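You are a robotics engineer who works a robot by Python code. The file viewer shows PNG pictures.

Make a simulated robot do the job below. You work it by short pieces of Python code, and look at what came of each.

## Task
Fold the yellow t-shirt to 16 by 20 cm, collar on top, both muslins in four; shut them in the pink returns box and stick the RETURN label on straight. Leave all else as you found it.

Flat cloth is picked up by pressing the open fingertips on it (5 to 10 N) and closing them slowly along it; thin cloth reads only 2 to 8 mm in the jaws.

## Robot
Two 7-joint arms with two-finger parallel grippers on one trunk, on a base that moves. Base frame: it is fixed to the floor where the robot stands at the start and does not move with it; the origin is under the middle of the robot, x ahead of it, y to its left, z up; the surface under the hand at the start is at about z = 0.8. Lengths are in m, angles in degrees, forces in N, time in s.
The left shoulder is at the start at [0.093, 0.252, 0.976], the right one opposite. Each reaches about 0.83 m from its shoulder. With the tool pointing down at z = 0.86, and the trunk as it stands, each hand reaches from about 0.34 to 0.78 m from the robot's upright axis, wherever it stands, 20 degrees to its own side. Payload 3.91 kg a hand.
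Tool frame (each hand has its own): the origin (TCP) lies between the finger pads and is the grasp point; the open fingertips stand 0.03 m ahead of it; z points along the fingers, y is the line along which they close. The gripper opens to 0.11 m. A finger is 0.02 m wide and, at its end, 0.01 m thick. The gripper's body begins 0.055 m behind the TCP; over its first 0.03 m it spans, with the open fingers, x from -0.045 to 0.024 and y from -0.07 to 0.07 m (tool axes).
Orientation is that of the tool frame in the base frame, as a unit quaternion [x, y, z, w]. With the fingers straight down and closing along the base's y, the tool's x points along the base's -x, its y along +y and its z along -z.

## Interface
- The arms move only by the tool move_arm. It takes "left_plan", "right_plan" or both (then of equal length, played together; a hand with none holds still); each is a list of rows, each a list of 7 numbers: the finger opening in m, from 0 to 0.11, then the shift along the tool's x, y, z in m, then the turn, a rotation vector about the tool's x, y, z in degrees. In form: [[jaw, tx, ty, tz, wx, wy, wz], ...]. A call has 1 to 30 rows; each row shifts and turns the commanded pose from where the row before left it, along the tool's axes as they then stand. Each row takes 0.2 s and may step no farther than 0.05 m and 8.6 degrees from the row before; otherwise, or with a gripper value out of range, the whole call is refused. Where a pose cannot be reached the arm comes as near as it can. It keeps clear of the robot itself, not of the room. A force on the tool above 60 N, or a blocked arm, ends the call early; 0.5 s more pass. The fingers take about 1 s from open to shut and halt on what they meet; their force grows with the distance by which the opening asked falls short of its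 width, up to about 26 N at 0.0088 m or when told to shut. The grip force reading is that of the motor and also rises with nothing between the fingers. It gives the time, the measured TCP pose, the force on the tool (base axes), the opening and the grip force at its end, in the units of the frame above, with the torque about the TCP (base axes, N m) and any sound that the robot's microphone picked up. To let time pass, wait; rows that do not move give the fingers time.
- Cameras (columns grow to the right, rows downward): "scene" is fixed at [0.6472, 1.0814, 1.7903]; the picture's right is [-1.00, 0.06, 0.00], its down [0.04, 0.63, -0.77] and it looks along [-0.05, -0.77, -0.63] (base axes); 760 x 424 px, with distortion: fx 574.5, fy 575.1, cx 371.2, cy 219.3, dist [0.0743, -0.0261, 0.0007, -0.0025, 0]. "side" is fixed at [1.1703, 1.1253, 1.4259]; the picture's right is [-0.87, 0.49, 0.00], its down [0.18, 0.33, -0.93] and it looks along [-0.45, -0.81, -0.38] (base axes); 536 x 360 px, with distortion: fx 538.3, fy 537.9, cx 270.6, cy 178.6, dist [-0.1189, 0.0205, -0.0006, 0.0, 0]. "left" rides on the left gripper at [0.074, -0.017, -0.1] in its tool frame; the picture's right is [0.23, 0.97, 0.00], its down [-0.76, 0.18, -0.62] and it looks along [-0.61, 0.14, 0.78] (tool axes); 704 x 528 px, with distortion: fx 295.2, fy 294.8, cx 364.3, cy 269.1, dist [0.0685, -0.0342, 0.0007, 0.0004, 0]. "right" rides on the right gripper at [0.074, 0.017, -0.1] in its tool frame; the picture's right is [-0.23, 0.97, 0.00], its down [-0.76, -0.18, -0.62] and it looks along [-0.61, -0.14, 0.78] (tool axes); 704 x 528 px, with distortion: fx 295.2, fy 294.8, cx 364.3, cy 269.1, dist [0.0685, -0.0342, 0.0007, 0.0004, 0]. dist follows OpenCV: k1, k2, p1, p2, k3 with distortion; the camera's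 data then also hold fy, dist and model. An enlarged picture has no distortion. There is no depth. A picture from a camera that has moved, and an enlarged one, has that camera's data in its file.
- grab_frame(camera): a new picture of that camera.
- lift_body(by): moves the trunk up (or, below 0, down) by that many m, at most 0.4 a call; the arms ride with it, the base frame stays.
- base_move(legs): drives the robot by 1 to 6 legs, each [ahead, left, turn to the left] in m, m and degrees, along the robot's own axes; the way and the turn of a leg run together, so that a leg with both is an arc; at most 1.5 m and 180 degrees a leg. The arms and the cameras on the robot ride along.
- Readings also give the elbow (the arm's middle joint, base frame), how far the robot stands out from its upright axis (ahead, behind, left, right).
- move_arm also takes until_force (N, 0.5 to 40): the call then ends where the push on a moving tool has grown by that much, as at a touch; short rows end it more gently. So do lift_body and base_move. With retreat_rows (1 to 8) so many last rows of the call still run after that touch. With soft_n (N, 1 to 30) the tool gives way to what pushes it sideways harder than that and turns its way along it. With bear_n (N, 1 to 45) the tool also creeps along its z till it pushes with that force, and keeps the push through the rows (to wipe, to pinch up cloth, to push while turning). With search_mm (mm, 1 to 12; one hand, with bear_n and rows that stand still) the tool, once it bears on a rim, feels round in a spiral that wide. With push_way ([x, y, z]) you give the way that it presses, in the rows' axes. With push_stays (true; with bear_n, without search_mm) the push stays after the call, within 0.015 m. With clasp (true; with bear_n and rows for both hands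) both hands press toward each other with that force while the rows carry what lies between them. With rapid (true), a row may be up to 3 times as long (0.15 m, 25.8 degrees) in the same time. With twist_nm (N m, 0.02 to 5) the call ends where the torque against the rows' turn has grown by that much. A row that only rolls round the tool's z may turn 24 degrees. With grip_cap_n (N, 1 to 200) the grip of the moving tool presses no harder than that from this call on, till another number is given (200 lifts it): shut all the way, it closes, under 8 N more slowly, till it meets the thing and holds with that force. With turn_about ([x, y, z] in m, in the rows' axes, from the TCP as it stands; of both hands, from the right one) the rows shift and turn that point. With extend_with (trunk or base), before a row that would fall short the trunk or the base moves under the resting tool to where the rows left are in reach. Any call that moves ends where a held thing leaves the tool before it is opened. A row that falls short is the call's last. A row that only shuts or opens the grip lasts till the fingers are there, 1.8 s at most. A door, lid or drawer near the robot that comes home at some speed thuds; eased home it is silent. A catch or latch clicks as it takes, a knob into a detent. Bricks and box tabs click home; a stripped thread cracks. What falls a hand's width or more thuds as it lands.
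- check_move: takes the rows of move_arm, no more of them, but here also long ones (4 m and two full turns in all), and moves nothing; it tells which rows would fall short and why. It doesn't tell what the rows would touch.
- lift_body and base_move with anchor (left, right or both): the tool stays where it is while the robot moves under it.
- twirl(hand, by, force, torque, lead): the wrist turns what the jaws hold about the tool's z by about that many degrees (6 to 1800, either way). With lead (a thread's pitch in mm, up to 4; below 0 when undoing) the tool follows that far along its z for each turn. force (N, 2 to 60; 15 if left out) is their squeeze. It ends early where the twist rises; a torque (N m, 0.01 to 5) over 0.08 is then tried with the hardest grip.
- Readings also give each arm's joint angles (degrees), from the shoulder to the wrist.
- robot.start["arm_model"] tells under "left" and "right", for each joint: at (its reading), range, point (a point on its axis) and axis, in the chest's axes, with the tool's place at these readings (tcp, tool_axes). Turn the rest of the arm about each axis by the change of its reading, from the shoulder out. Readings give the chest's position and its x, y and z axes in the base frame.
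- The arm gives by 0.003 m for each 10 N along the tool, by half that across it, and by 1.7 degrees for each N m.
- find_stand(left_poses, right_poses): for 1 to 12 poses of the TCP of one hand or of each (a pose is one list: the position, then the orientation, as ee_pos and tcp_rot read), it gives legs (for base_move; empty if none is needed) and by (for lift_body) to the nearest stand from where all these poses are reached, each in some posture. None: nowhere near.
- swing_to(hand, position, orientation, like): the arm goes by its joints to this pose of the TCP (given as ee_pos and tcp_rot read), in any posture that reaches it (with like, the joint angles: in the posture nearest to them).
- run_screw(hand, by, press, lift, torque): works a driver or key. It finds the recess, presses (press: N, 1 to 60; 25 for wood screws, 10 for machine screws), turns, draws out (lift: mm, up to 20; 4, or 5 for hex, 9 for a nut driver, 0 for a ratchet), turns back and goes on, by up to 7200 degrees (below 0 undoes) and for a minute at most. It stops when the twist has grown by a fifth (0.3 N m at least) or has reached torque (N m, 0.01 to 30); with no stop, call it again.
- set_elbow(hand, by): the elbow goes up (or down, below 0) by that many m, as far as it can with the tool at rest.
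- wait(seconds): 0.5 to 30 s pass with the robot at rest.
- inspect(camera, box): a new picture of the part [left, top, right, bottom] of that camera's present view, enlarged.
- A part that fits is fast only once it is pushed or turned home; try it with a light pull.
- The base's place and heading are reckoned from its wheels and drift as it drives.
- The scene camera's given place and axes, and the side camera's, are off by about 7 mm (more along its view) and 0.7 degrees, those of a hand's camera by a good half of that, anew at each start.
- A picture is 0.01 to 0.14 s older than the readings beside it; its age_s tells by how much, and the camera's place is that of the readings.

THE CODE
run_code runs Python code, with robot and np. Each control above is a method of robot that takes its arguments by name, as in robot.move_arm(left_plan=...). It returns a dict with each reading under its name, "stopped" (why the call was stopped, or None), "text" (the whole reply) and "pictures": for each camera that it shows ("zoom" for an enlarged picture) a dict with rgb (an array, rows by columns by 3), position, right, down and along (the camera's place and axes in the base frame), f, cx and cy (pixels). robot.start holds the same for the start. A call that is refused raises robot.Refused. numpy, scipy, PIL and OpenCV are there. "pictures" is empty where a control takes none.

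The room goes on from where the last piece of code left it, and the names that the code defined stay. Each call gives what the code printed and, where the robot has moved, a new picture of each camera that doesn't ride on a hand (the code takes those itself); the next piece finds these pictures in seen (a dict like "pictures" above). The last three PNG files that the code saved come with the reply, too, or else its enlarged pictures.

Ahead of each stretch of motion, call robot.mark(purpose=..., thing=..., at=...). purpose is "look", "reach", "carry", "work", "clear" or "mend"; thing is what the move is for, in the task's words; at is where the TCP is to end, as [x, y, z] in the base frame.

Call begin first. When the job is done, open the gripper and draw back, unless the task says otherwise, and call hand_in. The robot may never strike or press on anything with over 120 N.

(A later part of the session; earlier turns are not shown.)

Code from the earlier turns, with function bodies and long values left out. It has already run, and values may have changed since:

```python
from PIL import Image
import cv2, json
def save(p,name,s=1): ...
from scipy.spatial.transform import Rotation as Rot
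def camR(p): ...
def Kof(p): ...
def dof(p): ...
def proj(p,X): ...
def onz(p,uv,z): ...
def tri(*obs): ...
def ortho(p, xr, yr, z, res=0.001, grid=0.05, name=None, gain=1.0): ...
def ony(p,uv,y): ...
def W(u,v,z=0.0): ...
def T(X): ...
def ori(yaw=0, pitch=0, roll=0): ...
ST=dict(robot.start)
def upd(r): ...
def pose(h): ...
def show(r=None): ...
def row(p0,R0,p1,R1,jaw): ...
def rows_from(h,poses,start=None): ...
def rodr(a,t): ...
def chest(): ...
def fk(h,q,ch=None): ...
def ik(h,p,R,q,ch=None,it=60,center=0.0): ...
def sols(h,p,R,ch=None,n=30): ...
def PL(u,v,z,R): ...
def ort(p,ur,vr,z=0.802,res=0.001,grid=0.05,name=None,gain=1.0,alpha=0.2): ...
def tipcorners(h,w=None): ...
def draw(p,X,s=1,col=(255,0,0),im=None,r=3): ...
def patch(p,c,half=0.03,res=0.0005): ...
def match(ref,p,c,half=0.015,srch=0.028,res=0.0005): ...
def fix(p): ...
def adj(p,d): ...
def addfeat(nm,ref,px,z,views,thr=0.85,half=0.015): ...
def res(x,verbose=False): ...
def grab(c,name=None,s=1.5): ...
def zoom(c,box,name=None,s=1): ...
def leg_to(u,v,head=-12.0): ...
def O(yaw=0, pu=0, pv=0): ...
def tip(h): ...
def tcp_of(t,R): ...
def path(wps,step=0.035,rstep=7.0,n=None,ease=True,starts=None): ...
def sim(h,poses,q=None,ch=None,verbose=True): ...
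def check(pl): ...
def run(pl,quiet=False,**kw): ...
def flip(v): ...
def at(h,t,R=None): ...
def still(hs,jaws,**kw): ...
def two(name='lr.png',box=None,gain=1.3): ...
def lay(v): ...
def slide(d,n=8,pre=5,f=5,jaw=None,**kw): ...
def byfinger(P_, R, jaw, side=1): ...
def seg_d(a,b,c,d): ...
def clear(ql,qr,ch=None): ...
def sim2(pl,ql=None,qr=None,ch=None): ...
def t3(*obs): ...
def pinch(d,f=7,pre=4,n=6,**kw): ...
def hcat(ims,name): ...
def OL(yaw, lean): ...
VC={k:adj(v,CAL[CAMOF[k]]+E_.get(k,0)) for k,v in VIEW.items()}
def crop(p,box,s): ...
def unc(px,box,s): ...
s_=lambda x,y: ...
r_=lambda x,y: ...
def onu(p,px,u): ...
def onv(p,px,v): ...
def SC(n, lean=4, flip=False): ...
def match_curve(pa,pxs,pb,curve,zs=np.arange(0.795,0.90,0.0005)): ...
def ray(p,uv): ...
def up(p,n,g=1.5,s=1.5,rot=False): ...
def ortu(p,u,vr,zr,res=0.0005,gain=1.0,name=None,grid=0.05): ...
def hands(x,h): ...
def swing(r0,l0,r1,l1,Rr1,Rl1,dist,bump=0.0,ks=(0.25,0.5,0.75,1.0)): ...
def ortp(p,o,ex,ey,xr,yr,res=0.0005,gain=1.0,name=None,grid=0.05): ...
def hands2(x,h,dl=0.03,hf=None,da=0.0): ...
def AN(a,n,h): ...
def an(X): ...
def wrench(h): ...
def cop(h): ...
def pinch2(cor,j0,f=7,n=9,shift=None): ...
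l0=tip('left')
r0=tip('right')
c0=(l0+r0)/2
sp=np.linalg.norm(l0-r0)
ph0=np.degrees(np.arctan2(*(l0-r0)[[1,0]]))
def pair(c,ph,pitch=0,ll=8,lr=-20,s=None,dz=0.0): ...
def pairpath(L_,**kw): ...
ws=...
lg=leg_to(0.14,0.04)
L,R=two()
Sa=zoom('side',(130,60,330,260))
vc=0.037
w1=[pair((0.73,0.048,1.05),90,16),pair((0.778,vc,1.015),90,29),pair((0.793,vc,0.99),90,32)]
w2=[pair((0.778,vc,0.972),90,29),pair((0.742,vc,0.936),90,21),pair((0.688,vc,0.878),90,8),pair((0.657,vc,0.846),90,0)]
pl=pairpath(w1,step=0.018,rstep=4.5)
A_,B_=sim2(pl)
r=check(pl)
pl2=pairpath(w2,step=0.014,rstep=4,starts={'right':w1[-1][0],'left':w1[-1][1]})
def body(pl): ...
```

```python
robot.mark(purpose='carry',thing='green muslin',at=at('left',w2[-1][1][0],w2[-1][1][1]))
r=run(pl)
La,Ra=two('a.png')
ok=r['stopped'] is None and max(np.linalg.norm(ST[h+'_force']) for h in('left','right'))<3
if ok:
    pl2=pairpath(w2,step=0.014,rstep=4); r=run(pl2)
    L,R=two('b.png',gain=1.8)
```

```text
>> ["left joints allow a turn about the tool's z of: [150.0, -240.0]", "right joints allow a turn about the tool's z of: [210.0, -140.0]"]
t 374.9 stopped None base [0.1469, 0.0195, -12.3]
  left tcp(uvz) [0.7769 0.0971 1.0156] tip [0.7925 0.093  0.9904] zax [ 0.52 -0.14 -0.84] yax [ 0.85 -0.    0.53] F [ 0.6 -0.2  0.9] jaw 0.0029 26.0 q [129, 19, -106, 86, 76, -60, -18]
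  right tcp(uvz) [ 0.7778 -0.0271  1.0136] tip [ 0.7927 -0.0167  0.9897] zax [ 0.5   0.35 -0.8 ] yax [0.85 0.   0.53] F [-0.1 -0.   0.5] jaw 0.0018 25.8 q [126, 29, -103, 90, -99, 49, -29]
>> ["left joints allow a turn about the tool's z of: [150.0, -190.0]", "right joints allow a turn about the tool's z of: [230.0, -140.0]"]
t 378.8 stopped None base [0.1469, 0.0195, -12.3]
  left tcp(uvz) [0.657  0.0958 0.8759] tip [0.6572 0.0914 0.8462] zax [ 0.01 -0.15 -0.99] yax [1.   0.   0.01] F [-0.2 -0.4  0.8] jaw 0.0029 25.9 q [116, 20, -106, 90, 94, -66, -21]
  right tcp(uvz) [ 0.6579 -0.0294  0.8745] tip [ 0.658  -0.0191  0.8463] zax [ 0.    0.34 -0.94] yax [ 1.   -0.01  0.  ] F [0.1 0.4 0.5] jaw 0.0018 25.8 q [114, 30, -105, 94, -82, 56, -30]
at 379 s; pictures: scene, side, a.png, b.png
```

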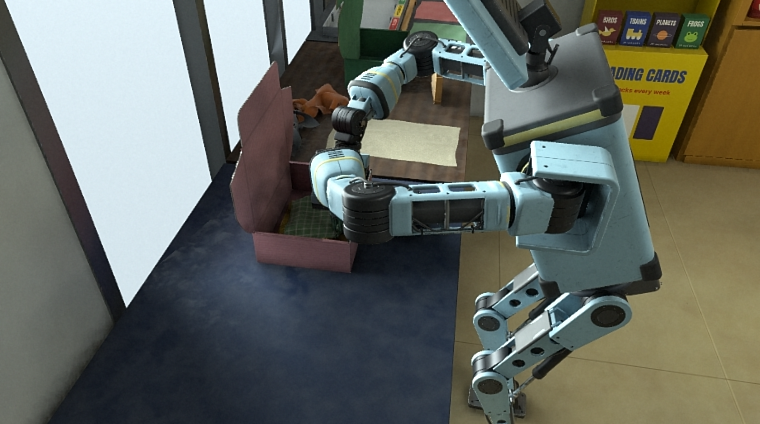

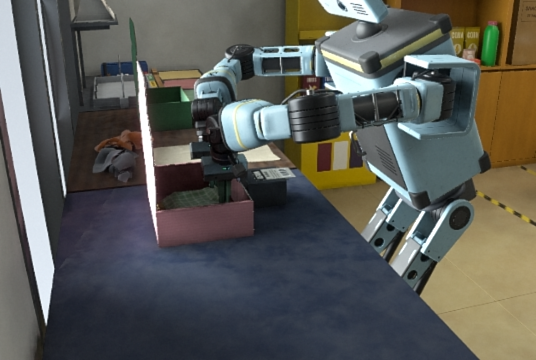

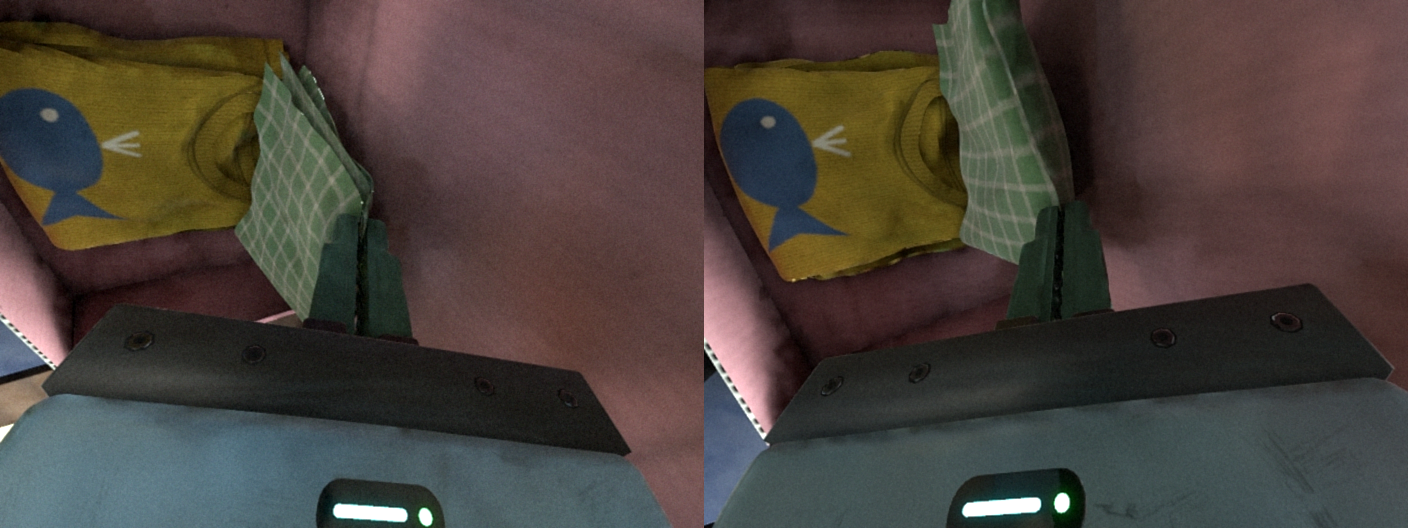

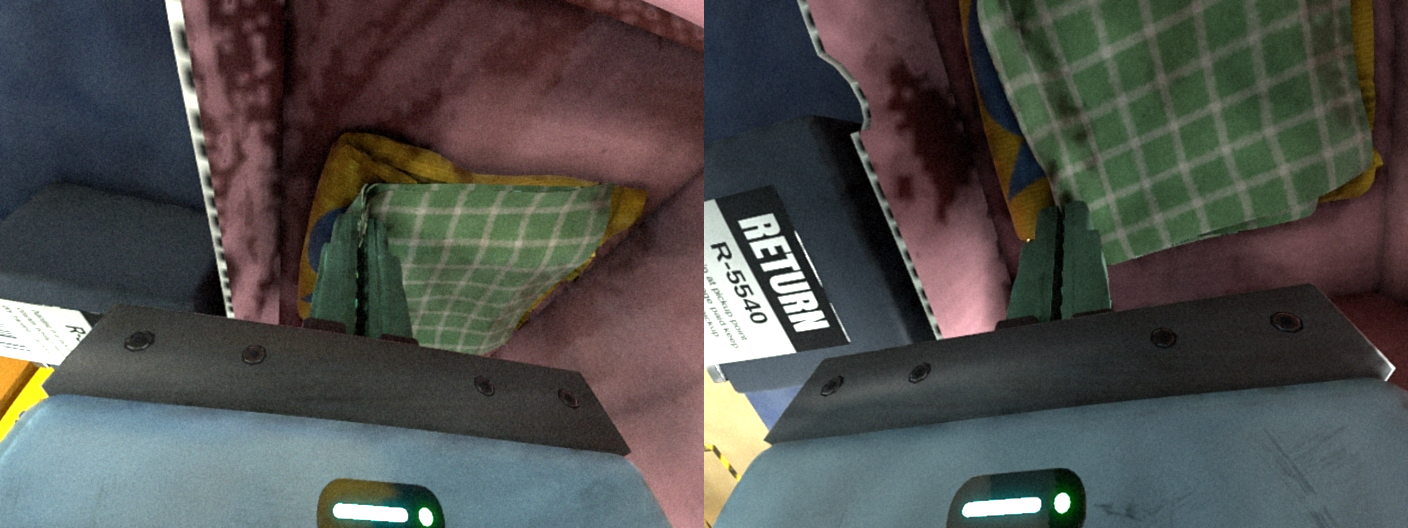

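```python
def wj(p,j): return ((p[0][0],p[0][1],j),(p[1][0],p[1][1],j))
w3=[wj(pair((0.652,vc,0.843),90,0),0.014),wj(pair((0.641,vc,0.843),90,-4),0.018),wj(pair((0.643,vc,0.87),90,-4),0.018),wj(pair((0.66,vc-0.005,0.95),90,0,s=0.14),0.02)]
pl=pairpath(w3,step=0.012,rstep=4); body(pl); print(len(pl['left']))
robot.mark(purpose='clear',thing='green muslin',at=at('left',w3[-1][1][0],w3[-1][1][1]))
r=run(pl)
L,R=two('b.png',gain=1.8)
hcat([ort(L,(0.58,0.87),(-0.15,0.23),z=0.84,res=0.0006,grid=0.02,gain=1.8),ort(R,(0.58,0.87),(-0.15,0.23),z=0.84,res=0.0006,grid=0.02,gain=1.8)],'o.png')
Ca=zoom('scene',(310,105,480,180)); up(Ca,'a.png',1.0,1.5);
```

```text
[('right', 'umax 0.730 zmin 0.904'), ('left', 'umax 0.730 zmin 0.921')]
13
>> ["left joints allow a turn about the tool's z of: [150.0, -220.0]", "right joints allow a turn about the tool's z of: [230.0, -140.0]"]
t 381.9 stopped None base [0.1469, 0.0196, -12.3]
  left tcp(uvz) [0.661  0.1067 0.9789] tip [0.6608 0.1026 0.9492] zax [-0.   -0.14 -0.99] yax [ 1. -0. -0.] F [-0.2 -0.   0.5] jaw 0.02 0.0 q [125, 23, -102, 91, 103, -75, -23]
  right tcp(uvz) [ 0.6596 -0.0482  0.9778] tip [ 0.6595 -0.0379  0.9496] zax [-0.    0.34 -0.94] yax [ 1.  0. -0.] F [ 0.2 -0.5  0. ] jaw 0.0198 0.0 q [123, 34, -100, 97, -74, 66, -32]
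at 382 s; pictures: scene, side, b.png, o.png, a.png
```

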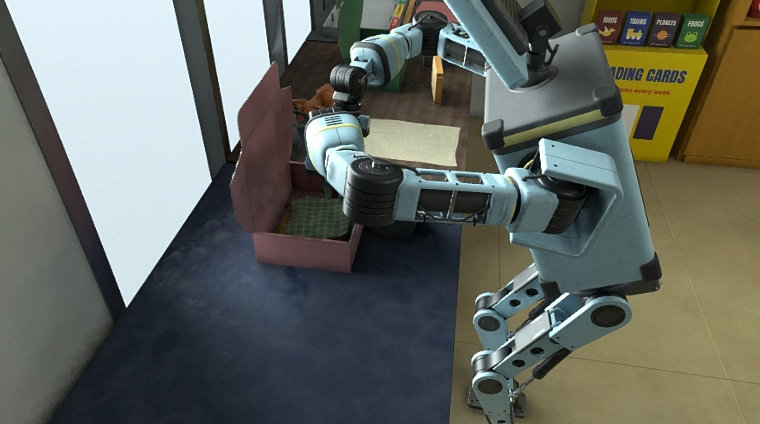

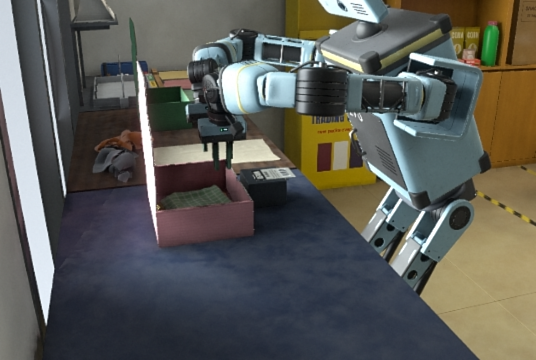

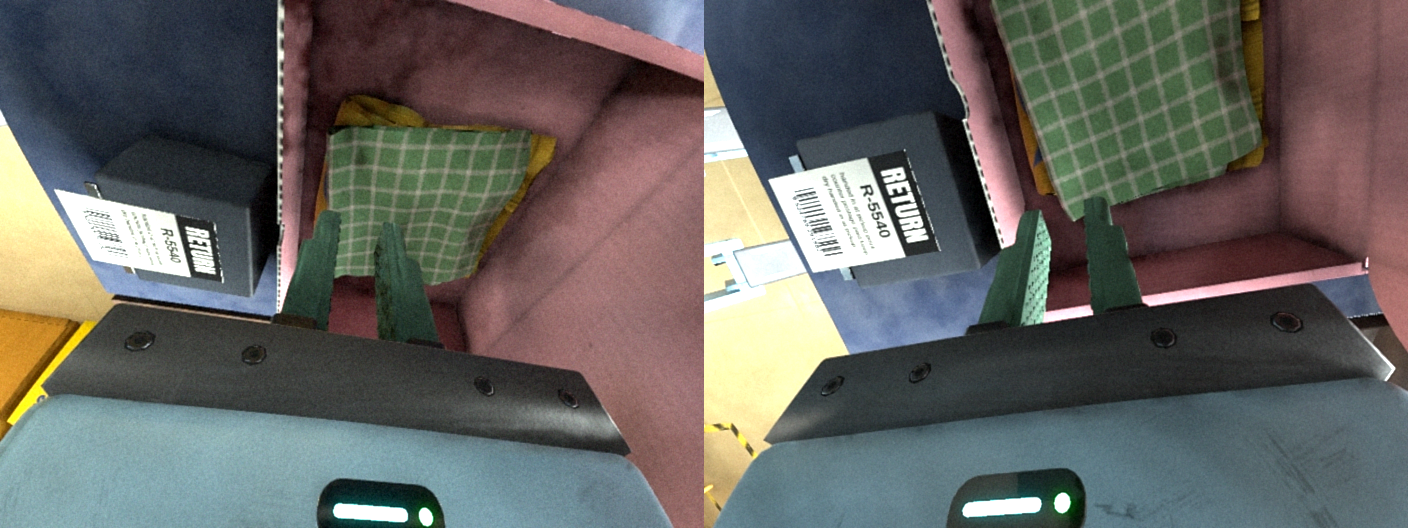

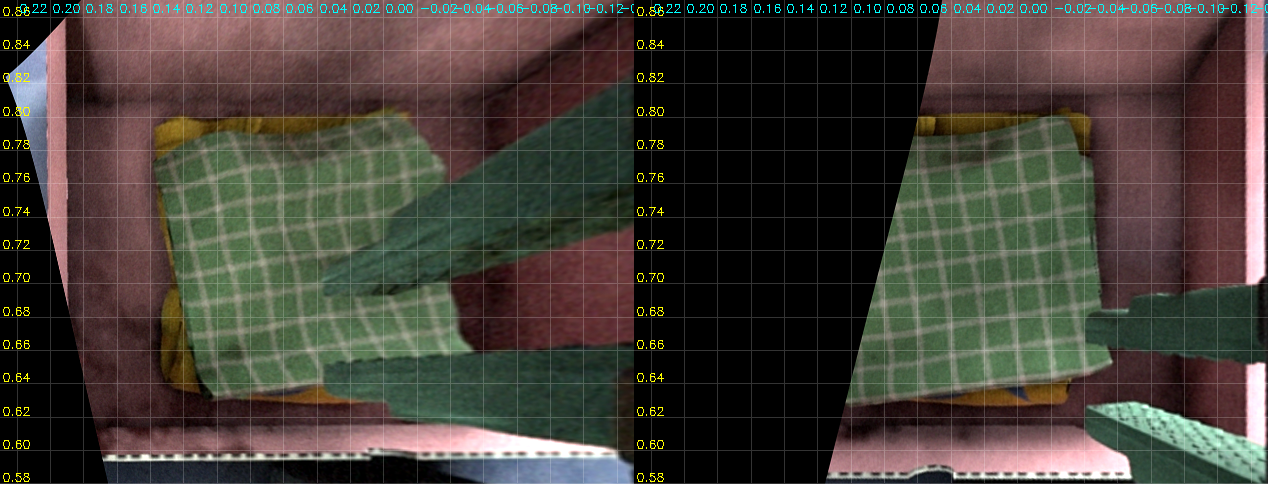

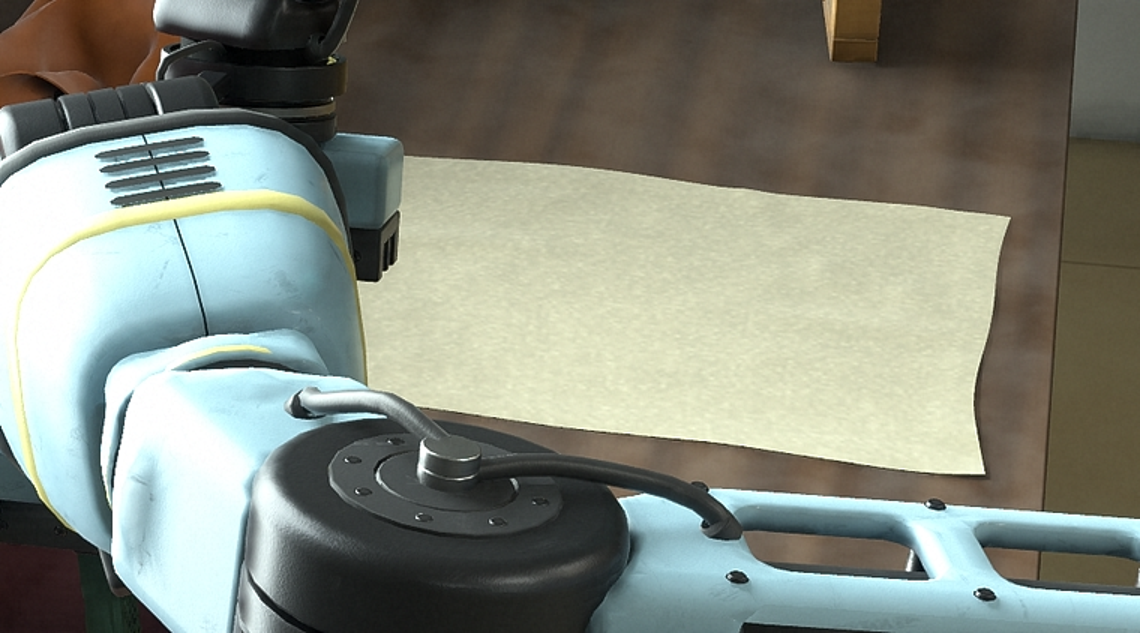

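```python
print({k_:v['rgb'].shape for k_,v in VC.items()})
P0=robot.start['pictures']
hcat([up(P0['scene'],None,1.1,1.25),up(P0['side'],None,1.1,1.4722)],'a.png')
hcat([up(P0['left'],None,1.2,1.2),up(P0['right'],None,1.2,1.2)],'b.png')
Sa=zoom('side',(80,115,165,195)); up(Sa,'c.png',1.3,2.0);
```

```text
{'L0': (528, 704, 3), 'L1': (528, 704, 3), 'R0': (528, 704, 3), 'R1': (528, 704, 3), 'S': (424, 760, 3), 'D': (360, 536, 3)}
at 382 s; pictures: a.png, b.png, c.png
```

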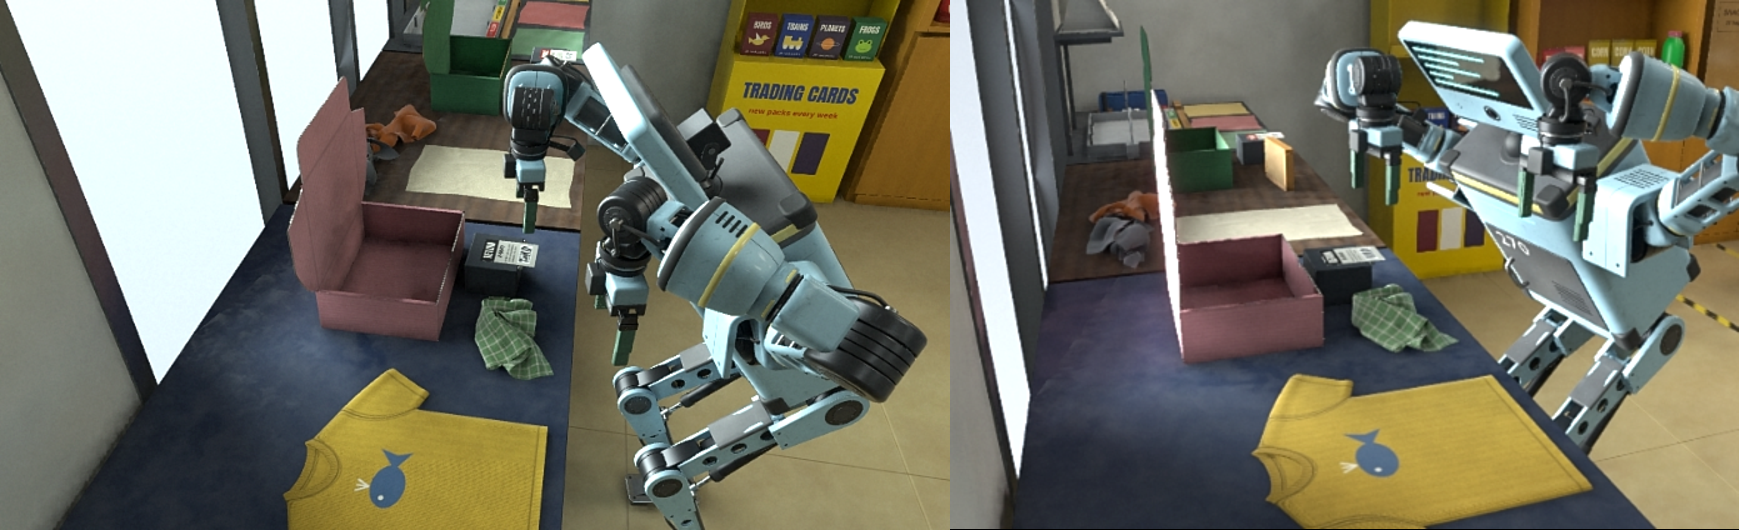

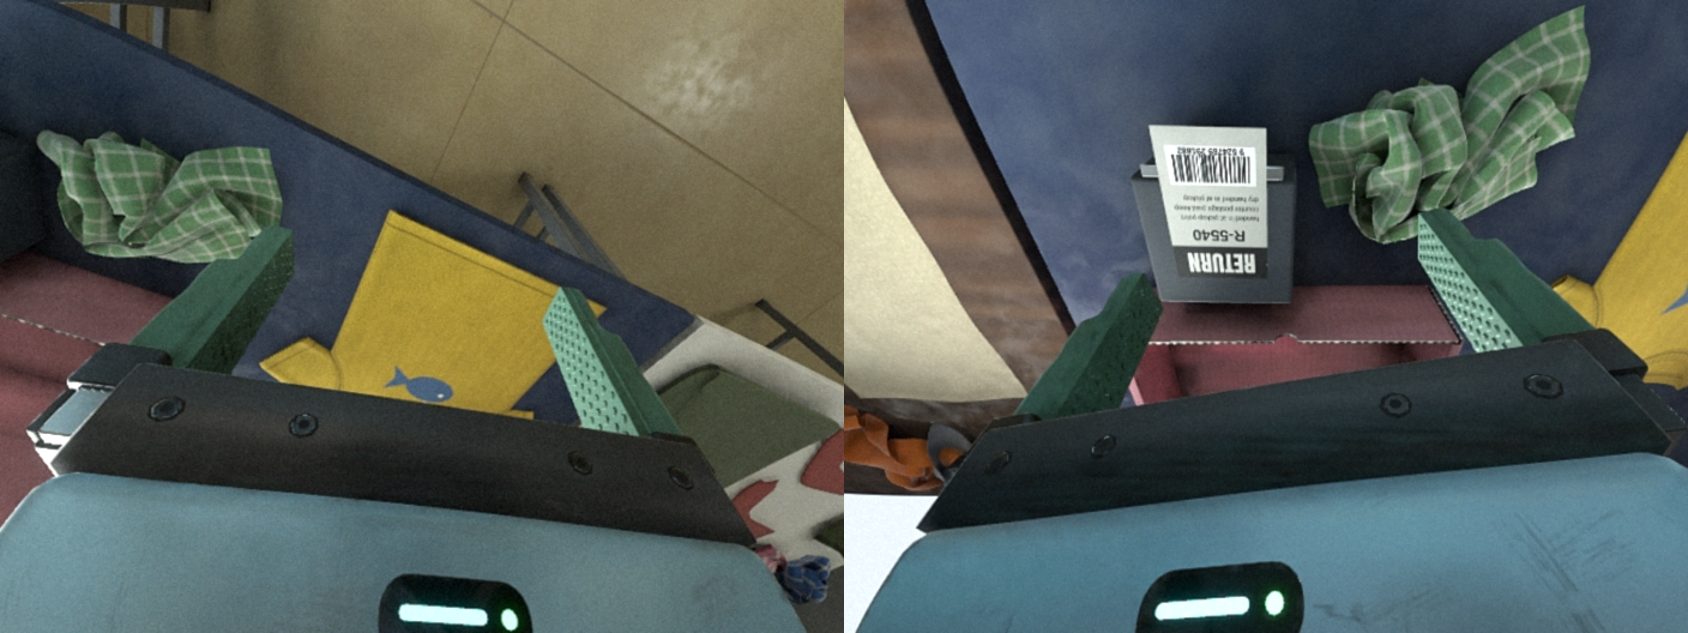

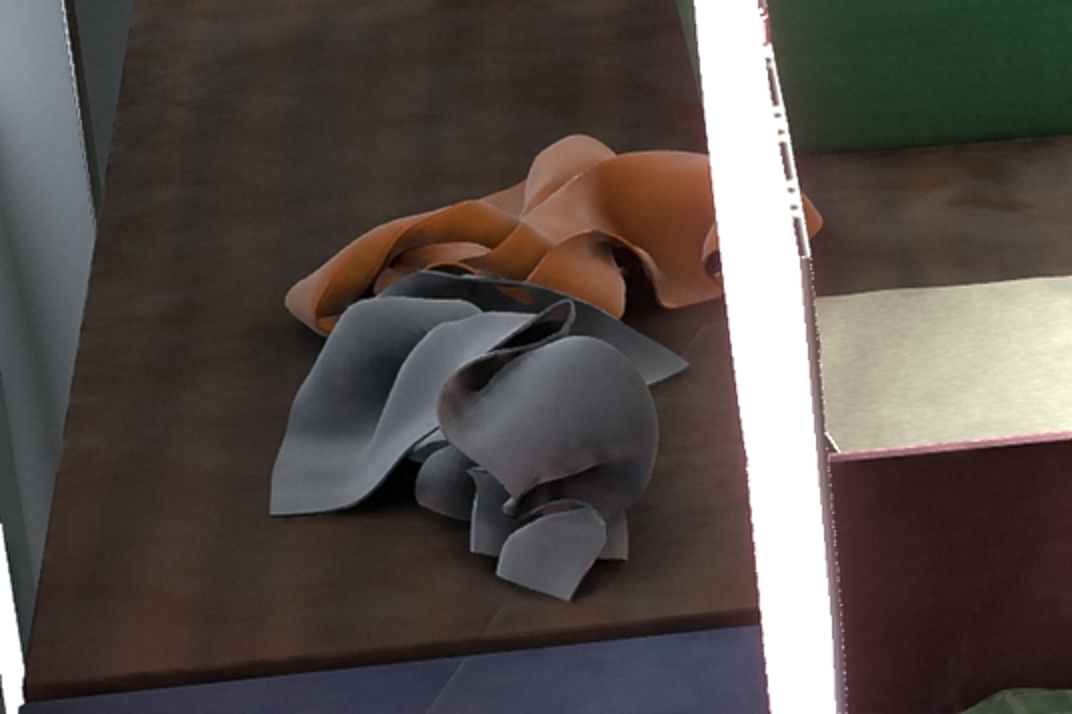

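```python
Sa=zoom('side',(235,135,295,175)); up(Sa,'a.png',0.9,2.0); Ca=zoom('scene',(410,118,470,172)); up(Ca,'b.png',0.9,1.5)
P0s=VC['S']; ort(P0s,(0.30,1.12),(-1.45,-0.15),z=0.80,res=0.0012,grid=0.1,name='c.png',gain=1.1);
```

```text
at 382 s; pictures: a.png, b.png, c.png
```

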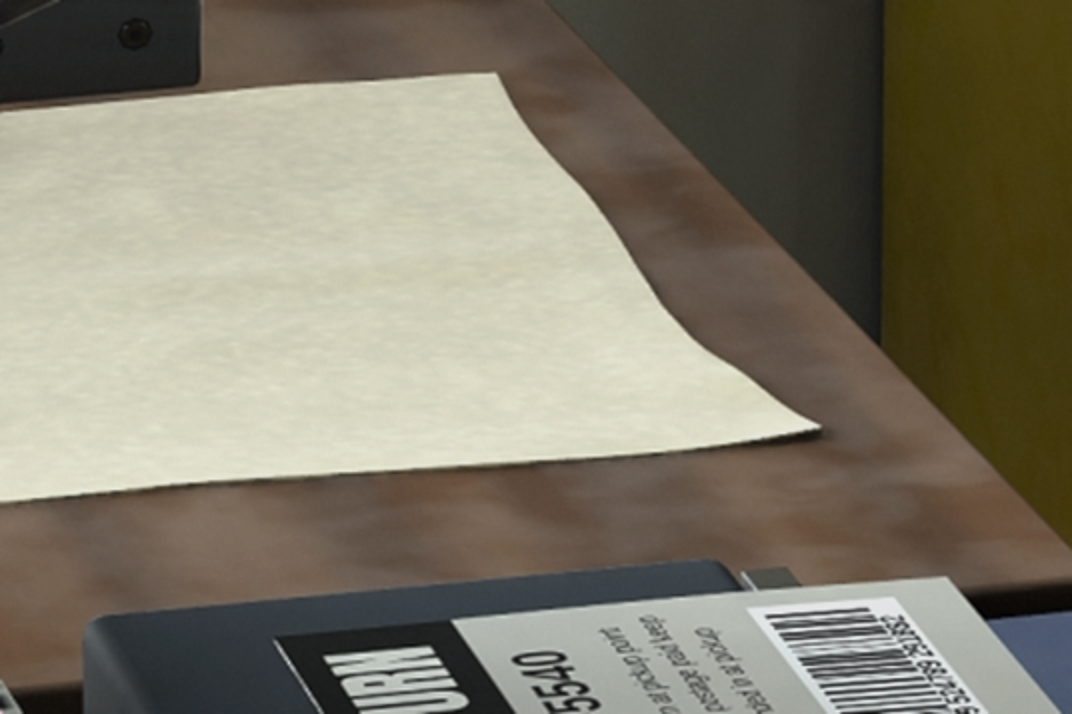

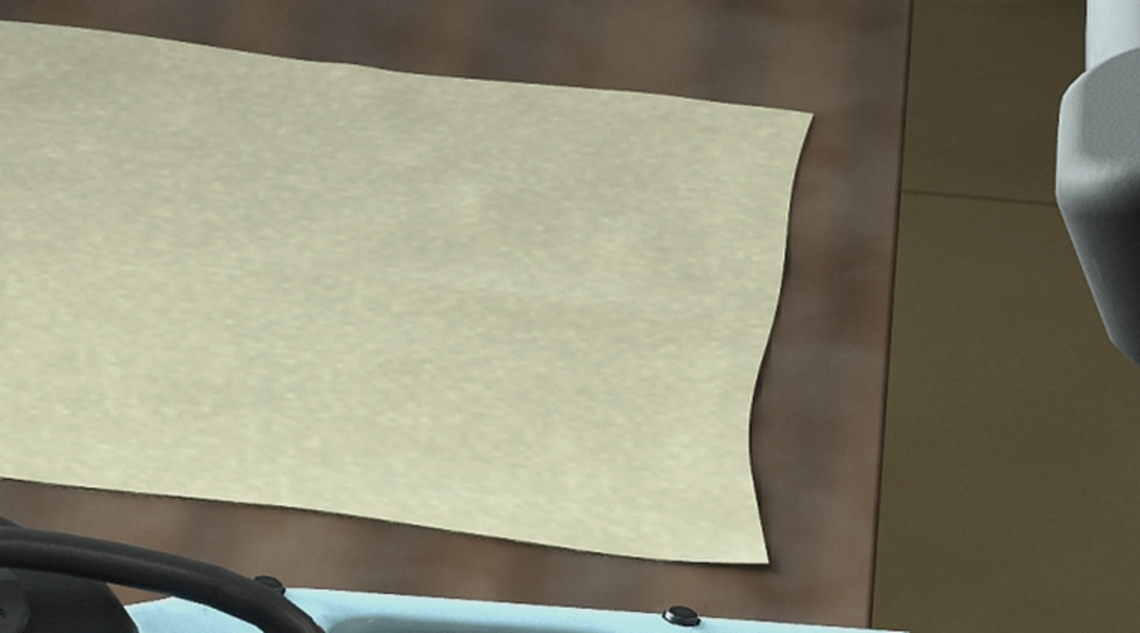

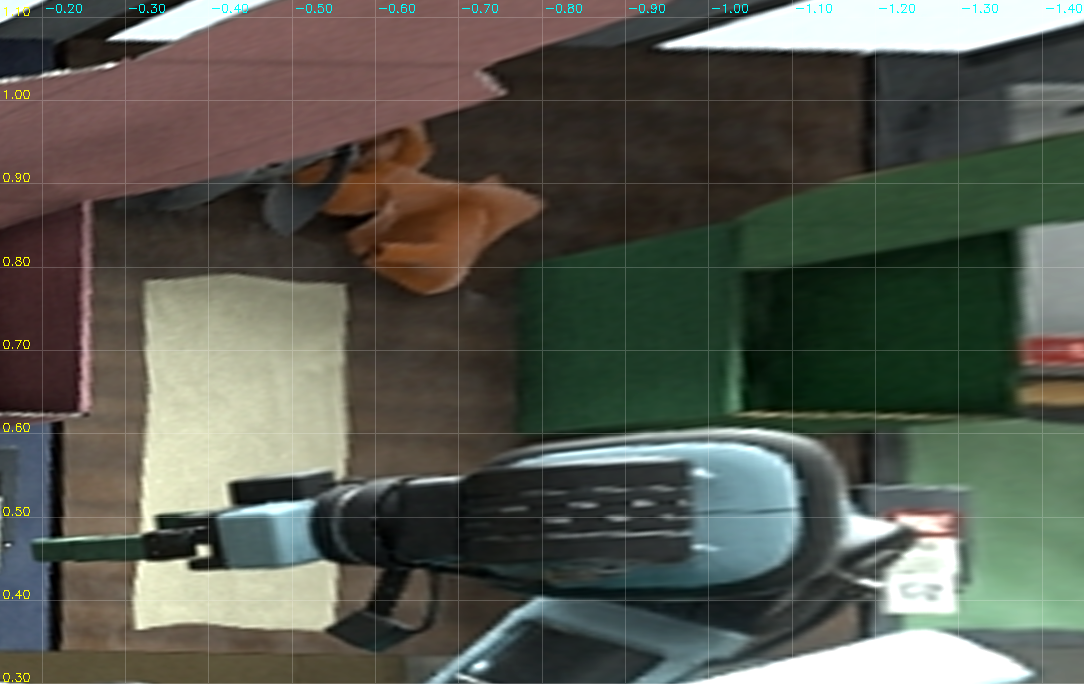

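```python
g=(0.56,0.50,1.20); Rl=O(-108,24,74); print(T(Rl.apply([0,0,1])).round(2),T(Rl.apply([-0.61,0.14,0.78])).round(2))
pl=path({'left':[((0.62,0.25,1.08),O(-95,8,25),0.03),(g,Rl,0.04)]},step=0.035,rstep=7.5); print(len(pl['left'])); sim('left',pl['left']); r=check(pl)
g2=(0.50,0.36,1.18); Rl2=O(70,0,20); print(T(Rl2.apply([-0.61,0.14,0.78])).round(2))
pl2=path({'left':[(g2,Rl2,0.04)]},step=0.035,rstep=8); print(len(pl2['left'])); sim('left',pl2['left']); r=check(pl2)
```

```text
[ 0.3   0.93 -0.21] [ 0.33  0.56 -0.76]
16
left maxerr 0.0956 at 15 min margin 0 at 10 qmin [ 124.   24. -143.   93.   64. -115.  -51.] qmax [170.  48. -96. 135. 100. -81. -21.] elbow zmin 1.20
left hand would fall short: row 13, 14, 15, 16 (row 13: joint 1, 6 at its end (1 is at the shoulder); short by 0.021 m and 4.0 degrees; another posture of the arm reaches the last pose; with extend_with the robot looks for a place from which the rows are in reach)
[ 0.08  0.85 -0.52]
22
left maxerr 0.0065 at 21 min margin 0 at 19 qmin [ 122.   24. -106.   94.   93. -115.  -18.] qmax [167.  52. -90. 123. 120. -78. 132.] elbow zmin 1.19
every row is in reach
at 382 s; pictures: scene, side
```

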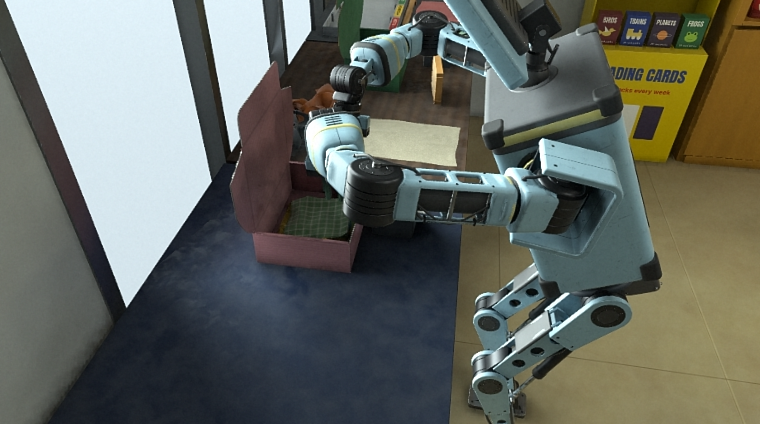

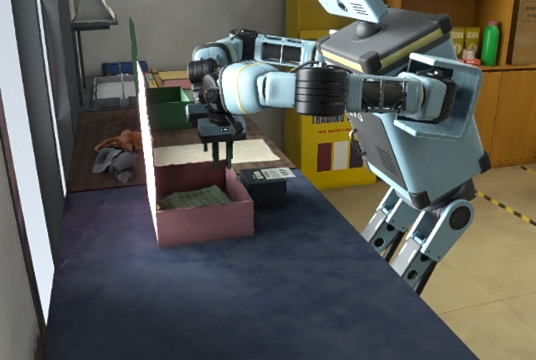

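```python
g=(0.52,0.78,1.22); Rl=O(-100,10,62); print(T(Rl.apply([0,0,1])).round(2),T(Rl.apply([-0.61,0.14,0.78])).round(2))
pl=path({'left':[((0.62,0.30,1.07),O(-92,4,8),0.03),(g,Rl,0.06)]},step=0.042,rstep=7.5); print(len(pl['left'])); sim('left',pl['left']); r=check(pl)
if 'every row' in r['text']:
    robot.mark(purpose='look',thing='second muslin',at=at('left',g,Rl))
    r=run(pl); Lw=grab('left','a.png',1.8)
```

```text
[ 0.14  0.88 -0.46] [ 0.2   0.39 -0.9 ]
20
left maxerr 0.0552 at 15 min margin 0 at 10 qmin [ 124.   25. -120.   93.   30. -115. -114.] qmax [170.  91. -72. 112. 100. -80. -23.] elbow zmin 1.17
left hand would fall short: row 13, 14, 15, 16, 17, 18, 19, 20 (row 13: joint 1, 6 at its end (1 is at the shoulder); short by 0.014 m and 2.0 degrees; another posture of the arm reaches the last pose; with extend_with the robot looks for a place from which the rows are in reach)
at 382 s; pictures: scene, side
```

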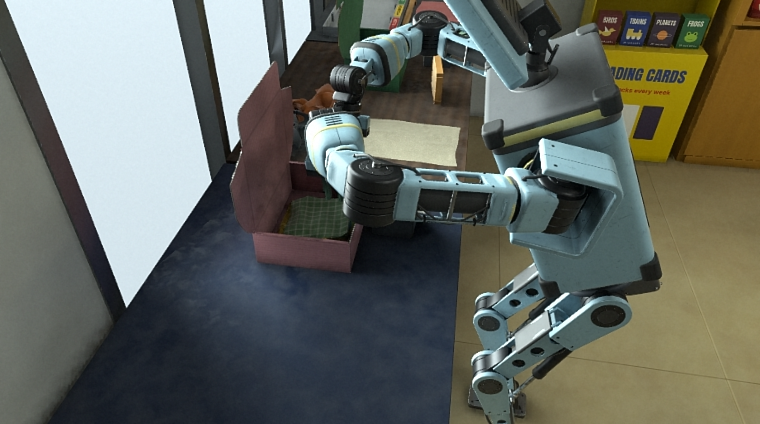

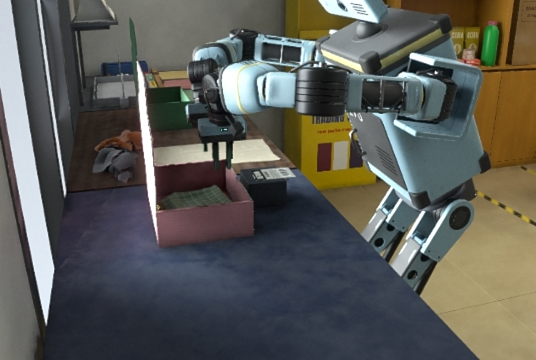

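```python
for g,Rl in [((0.55,0.68,1.15),OL(72,18)),((0.50,0.70,1.12),OL(78,16)),((0.58,0.66,1.18),O(70,25,16))]:
    print(T(Rl.apply([-0.61,0.14,0.78])).round(2))
    pl=path({'left':[((0.64,0.26,1.04),O(-40,6,0),0.04),(g,Rl,0.08)]},step=0.042,rstep=8.2); print(len(pl['left'])); sim('left',pl['left']); r=check(pl)
```

```text
[ 0.12  0.82 -0.55]
22
left maxerr 0.0226 at 21 min margin 0 at 17 qmin [ 123.   25.  -97.   90.   74. -115.  -19.] qmax [142.  82. -82. 111.  99. -79.  71.] elbow zmin 1.19
every row is in reach
[ 0.03  0.81 -0.58]
23
left maxerr 0.0234 at 21 min margin 0 at 17 qmin [ 120.   25.  -97.   93.   75. -115.  -19.] qmax [136.  91. -63. 113.  99. -79.  74.] elbow zmin 1.17
left hand would fall short: row 21, 22 (row 21: joint 1, 6 at its end (1 is at the shoulder); short by 0.031 m and 7.0 degrees; another posture of the arm reaches the last pose; with extend_with the robot looks for a place from which the rows are in reach)
[ 0.36  0.8  -0.48]
22
left maxerr 0.0000 at 20 min margin 9 at 21 qmin [ 123.   25.  -97.   93.   75. -106.  -19.] qmax [133.  86. -60. 114.  99. -79.  74.] elbow zmin 1.18
every row is in reach
at 382 s; pictures: scene, side
```

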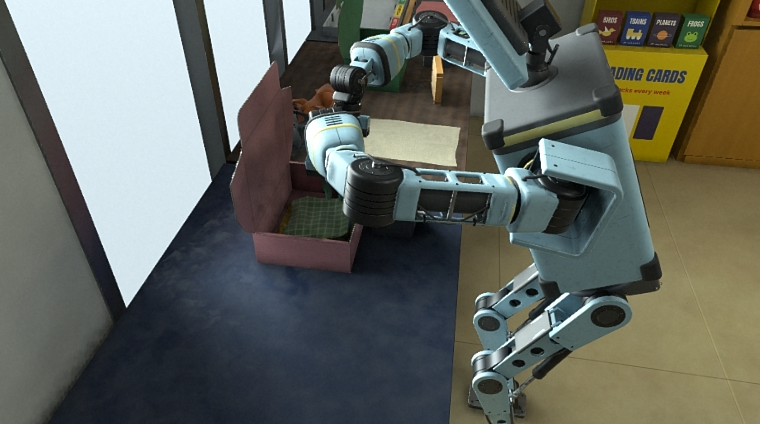

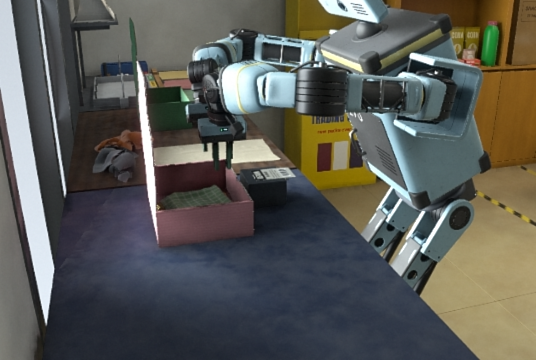

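```python
g=(0.58,0.66,1.18); Rl=O(78,22,16)
pl=path({'left':[((0.64,0.26,1.04),O(-40,6,0),0.05),(g,Rl,0.10)]},step=0.042,rstep=8.2); r=check(pl)
if 'every row' in r['text']:
    robot.mark(purpose='look',thing='second muslin',at=at('left',g,Rl))
    r=run(pl); Lw=grab('left'); Image.fromarray(up(Lw,None,1.3,1.8)[::-1,::-1]).save('a.png')
```

```text
every row is in reach
>> ["left joints allow a turn about the tool's z of: [250.0, -90.0]"]
t 387.1 stopped None base [0.1469, 0.0195, -12.3]
  left tcp(uvz) [0.5668 0.6526 1.2057] tip [0.5781 0.6605 1.179 ] zax [ 0.38  0.26 -0.89] yax [-0.92  0.25 -0.31] F [ 0.6 -0.2  1.1] jaw 0.0988 0.2 q [154, 85, -92, 96, 77, -106, 82]
  right tcp(uvz) [ 0.6597 -0.0478  0.9778] tip [ 0.6595 -0.0375  0.9496] zax [-0.    0.34 -0.94] yax [ 1.  0. -0.] F [ 0.1 -0.3  0.3] jaw 0.0198 0.0 q [123, 34, -100, 97, -74, 66, -32]
at 387 s; pictures: scene, side, a.png
```

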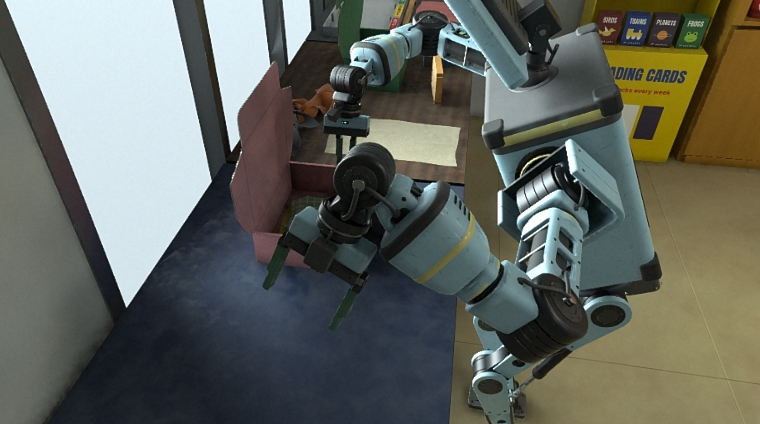

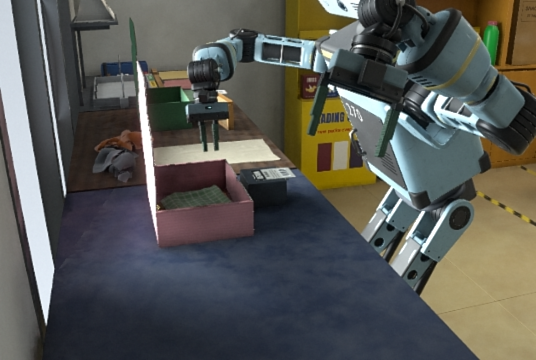

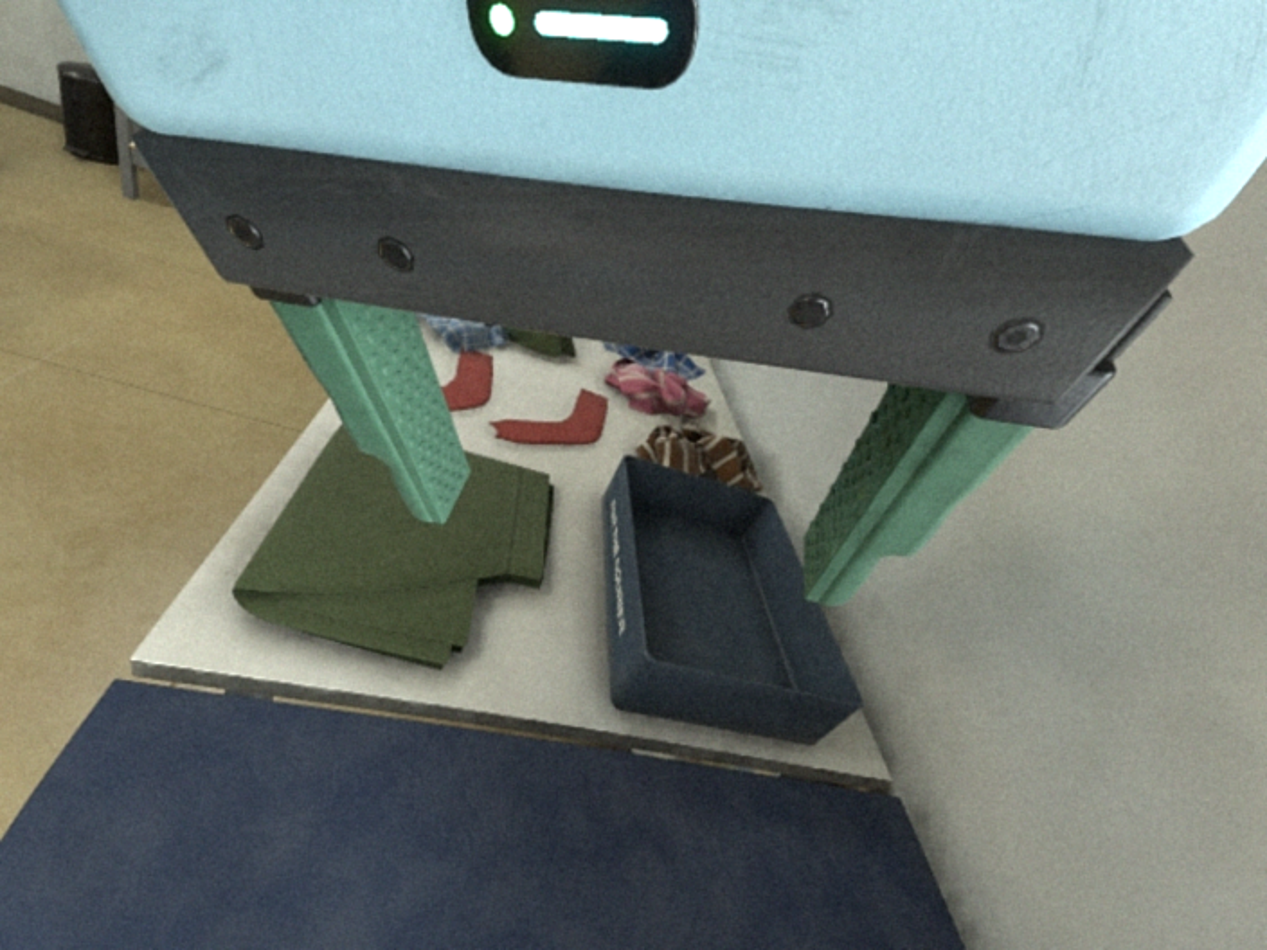

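```python
Lz=zoom('left',(265,235,490,375)); Image.fromarray(up(Lz,None,1.3,1.8)[::-1,::-1]).save('a.png')
ort(Lw,(0.25,1.15),(0.7,2.1),z=0.81,res=0.0012,grid=0.1,name='b.png',gain=1.2);
```

```text
at 387 s; pictures: a.png, b.png
```

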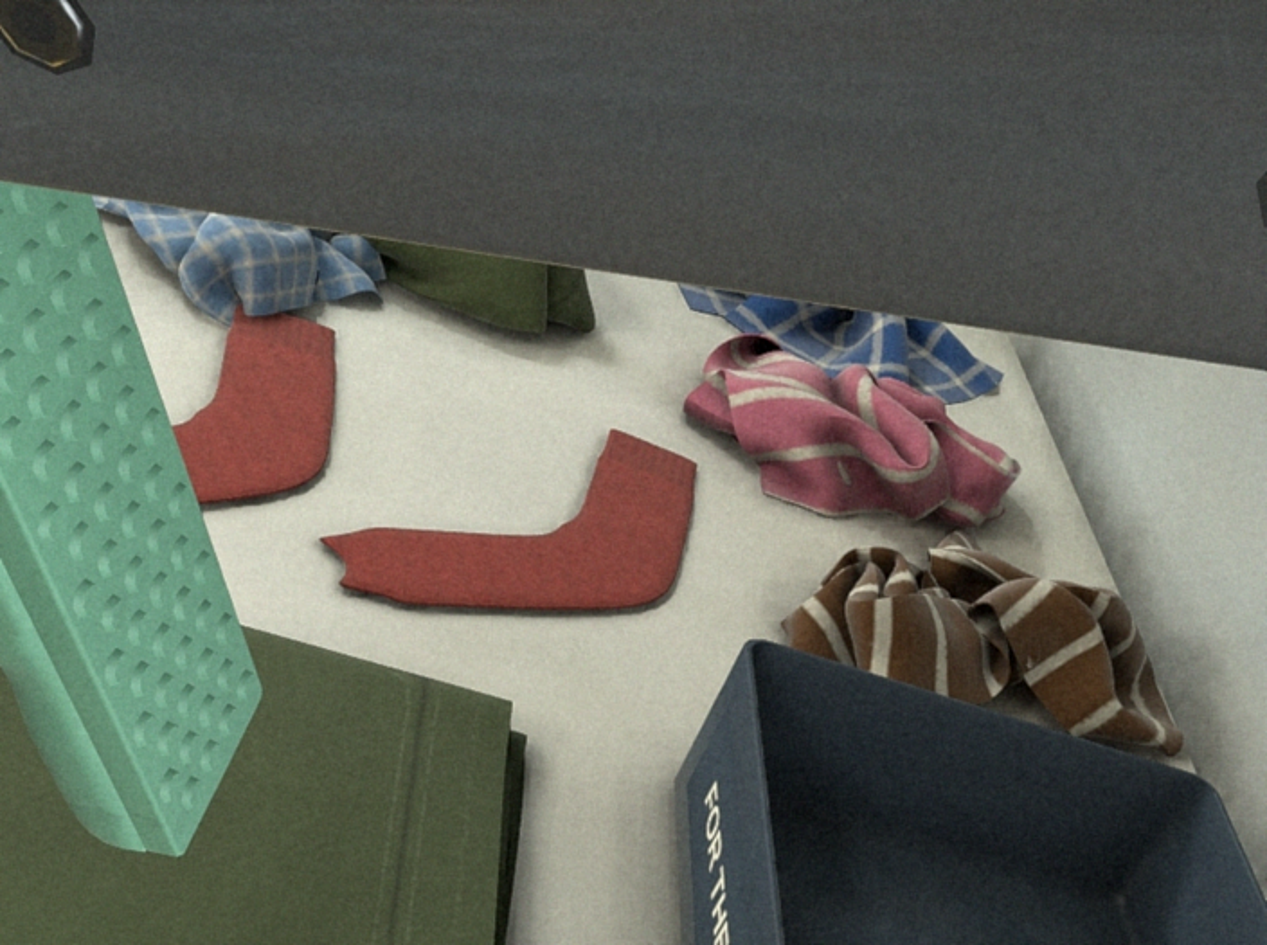

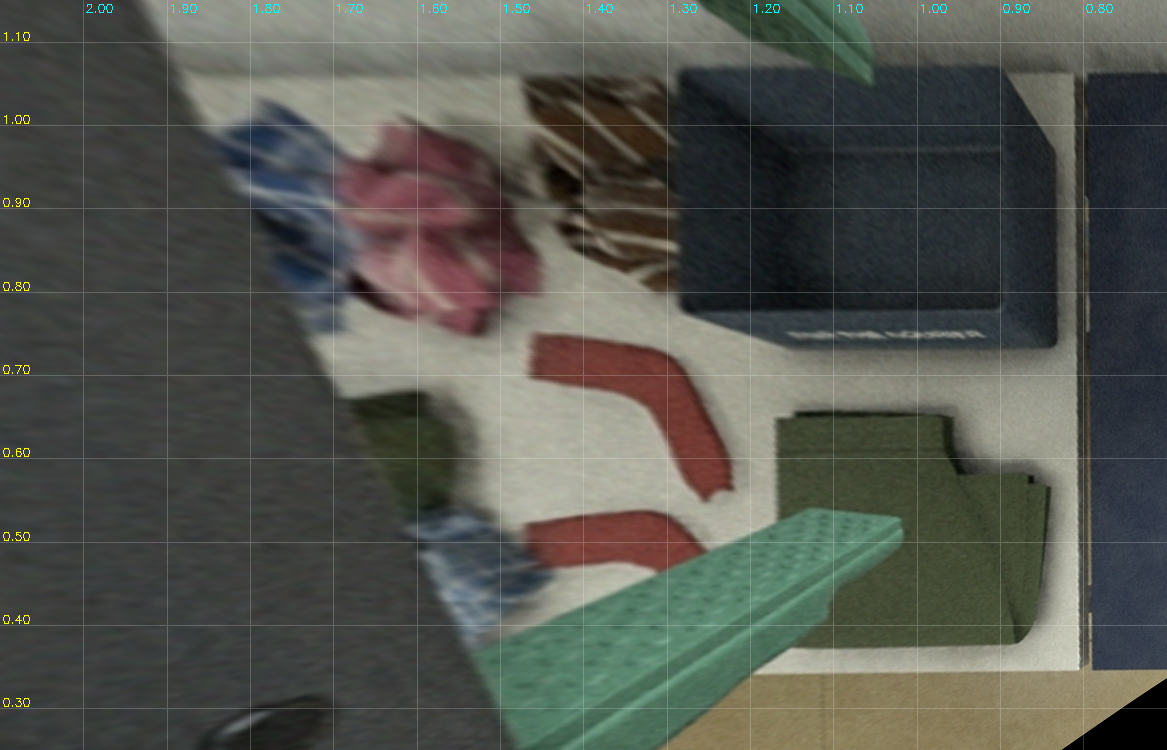

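```python
def clahe(im):
    lab=cv2.cvtColor(im,cv2.COLOR_RGB2LAB); lab[...,0]=cv2.createCLAHE(4.0,(6,6)).apply(lab[...,0]); return cv2.cvtColor(lab,cv2.COLOR_LAB2RGB)
Sa=zoom('side',(30,150,460,360)); Ca=zoom('scene',(40,150,480,424))
Image.fromarray(clahe(up(Sa,None,1.5,2.2))).save('a.png'); Image.fromarray(clahe(up(Ca,None,1.5,1.6))).save('b.png')
print(robot.start['text'][:3000])
```

```text
time: 0.0
left_ee_pos: [0.3803, 0.3198, 1.0787]
left_tcp_rot: [-0.004, 1.0, 0.001, 0.001]
left_force: [0.0, 0.0, 0.0]
left_wrist_torque: [0.0, 0.0, 0.0]
left_gripper_width: 0.11
left_grip_force: 0.0
left_joint angles: [29.4, 127.7, 41.6, 110.4, 136.5, -100.5, 42.4]
left_elbow: [0.1439, 0.5029, 1.1909]
right_ee_pos: [0.4548, -0.0605, 1.0365]
right_tcp_rot: [-0.001, 1.0, -0.002, -0.002]
right_force: [0.0, 0.0, 0.0]
right_wrist_torque: [0.0, 0.0, 0.0]
right_gripper_width: 0.11
right_grip_force: 0.0
right_joint angles: [157.1, 21.0, -84.1, 94.0, -59.9, 103.7, -101.9]
right_elbow: [0.3691, -0.343, 1.1398]
trunk travel left (down, up): [-0.235, 0.279]
robot x, y, heading: [0.0048, -0.0011, -0.1]
stands out: [0.5, 0.32, 0.58, 0.41]
chest position: [0.0768, -0.0002, 0.9885]
chest axes: [[0.7985, 0.0, -0.602], [0.0, 1.0, 0.0], [0.602, 0.0, 0.7985]]
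at 387 s; pictures: a.png, b.png
```

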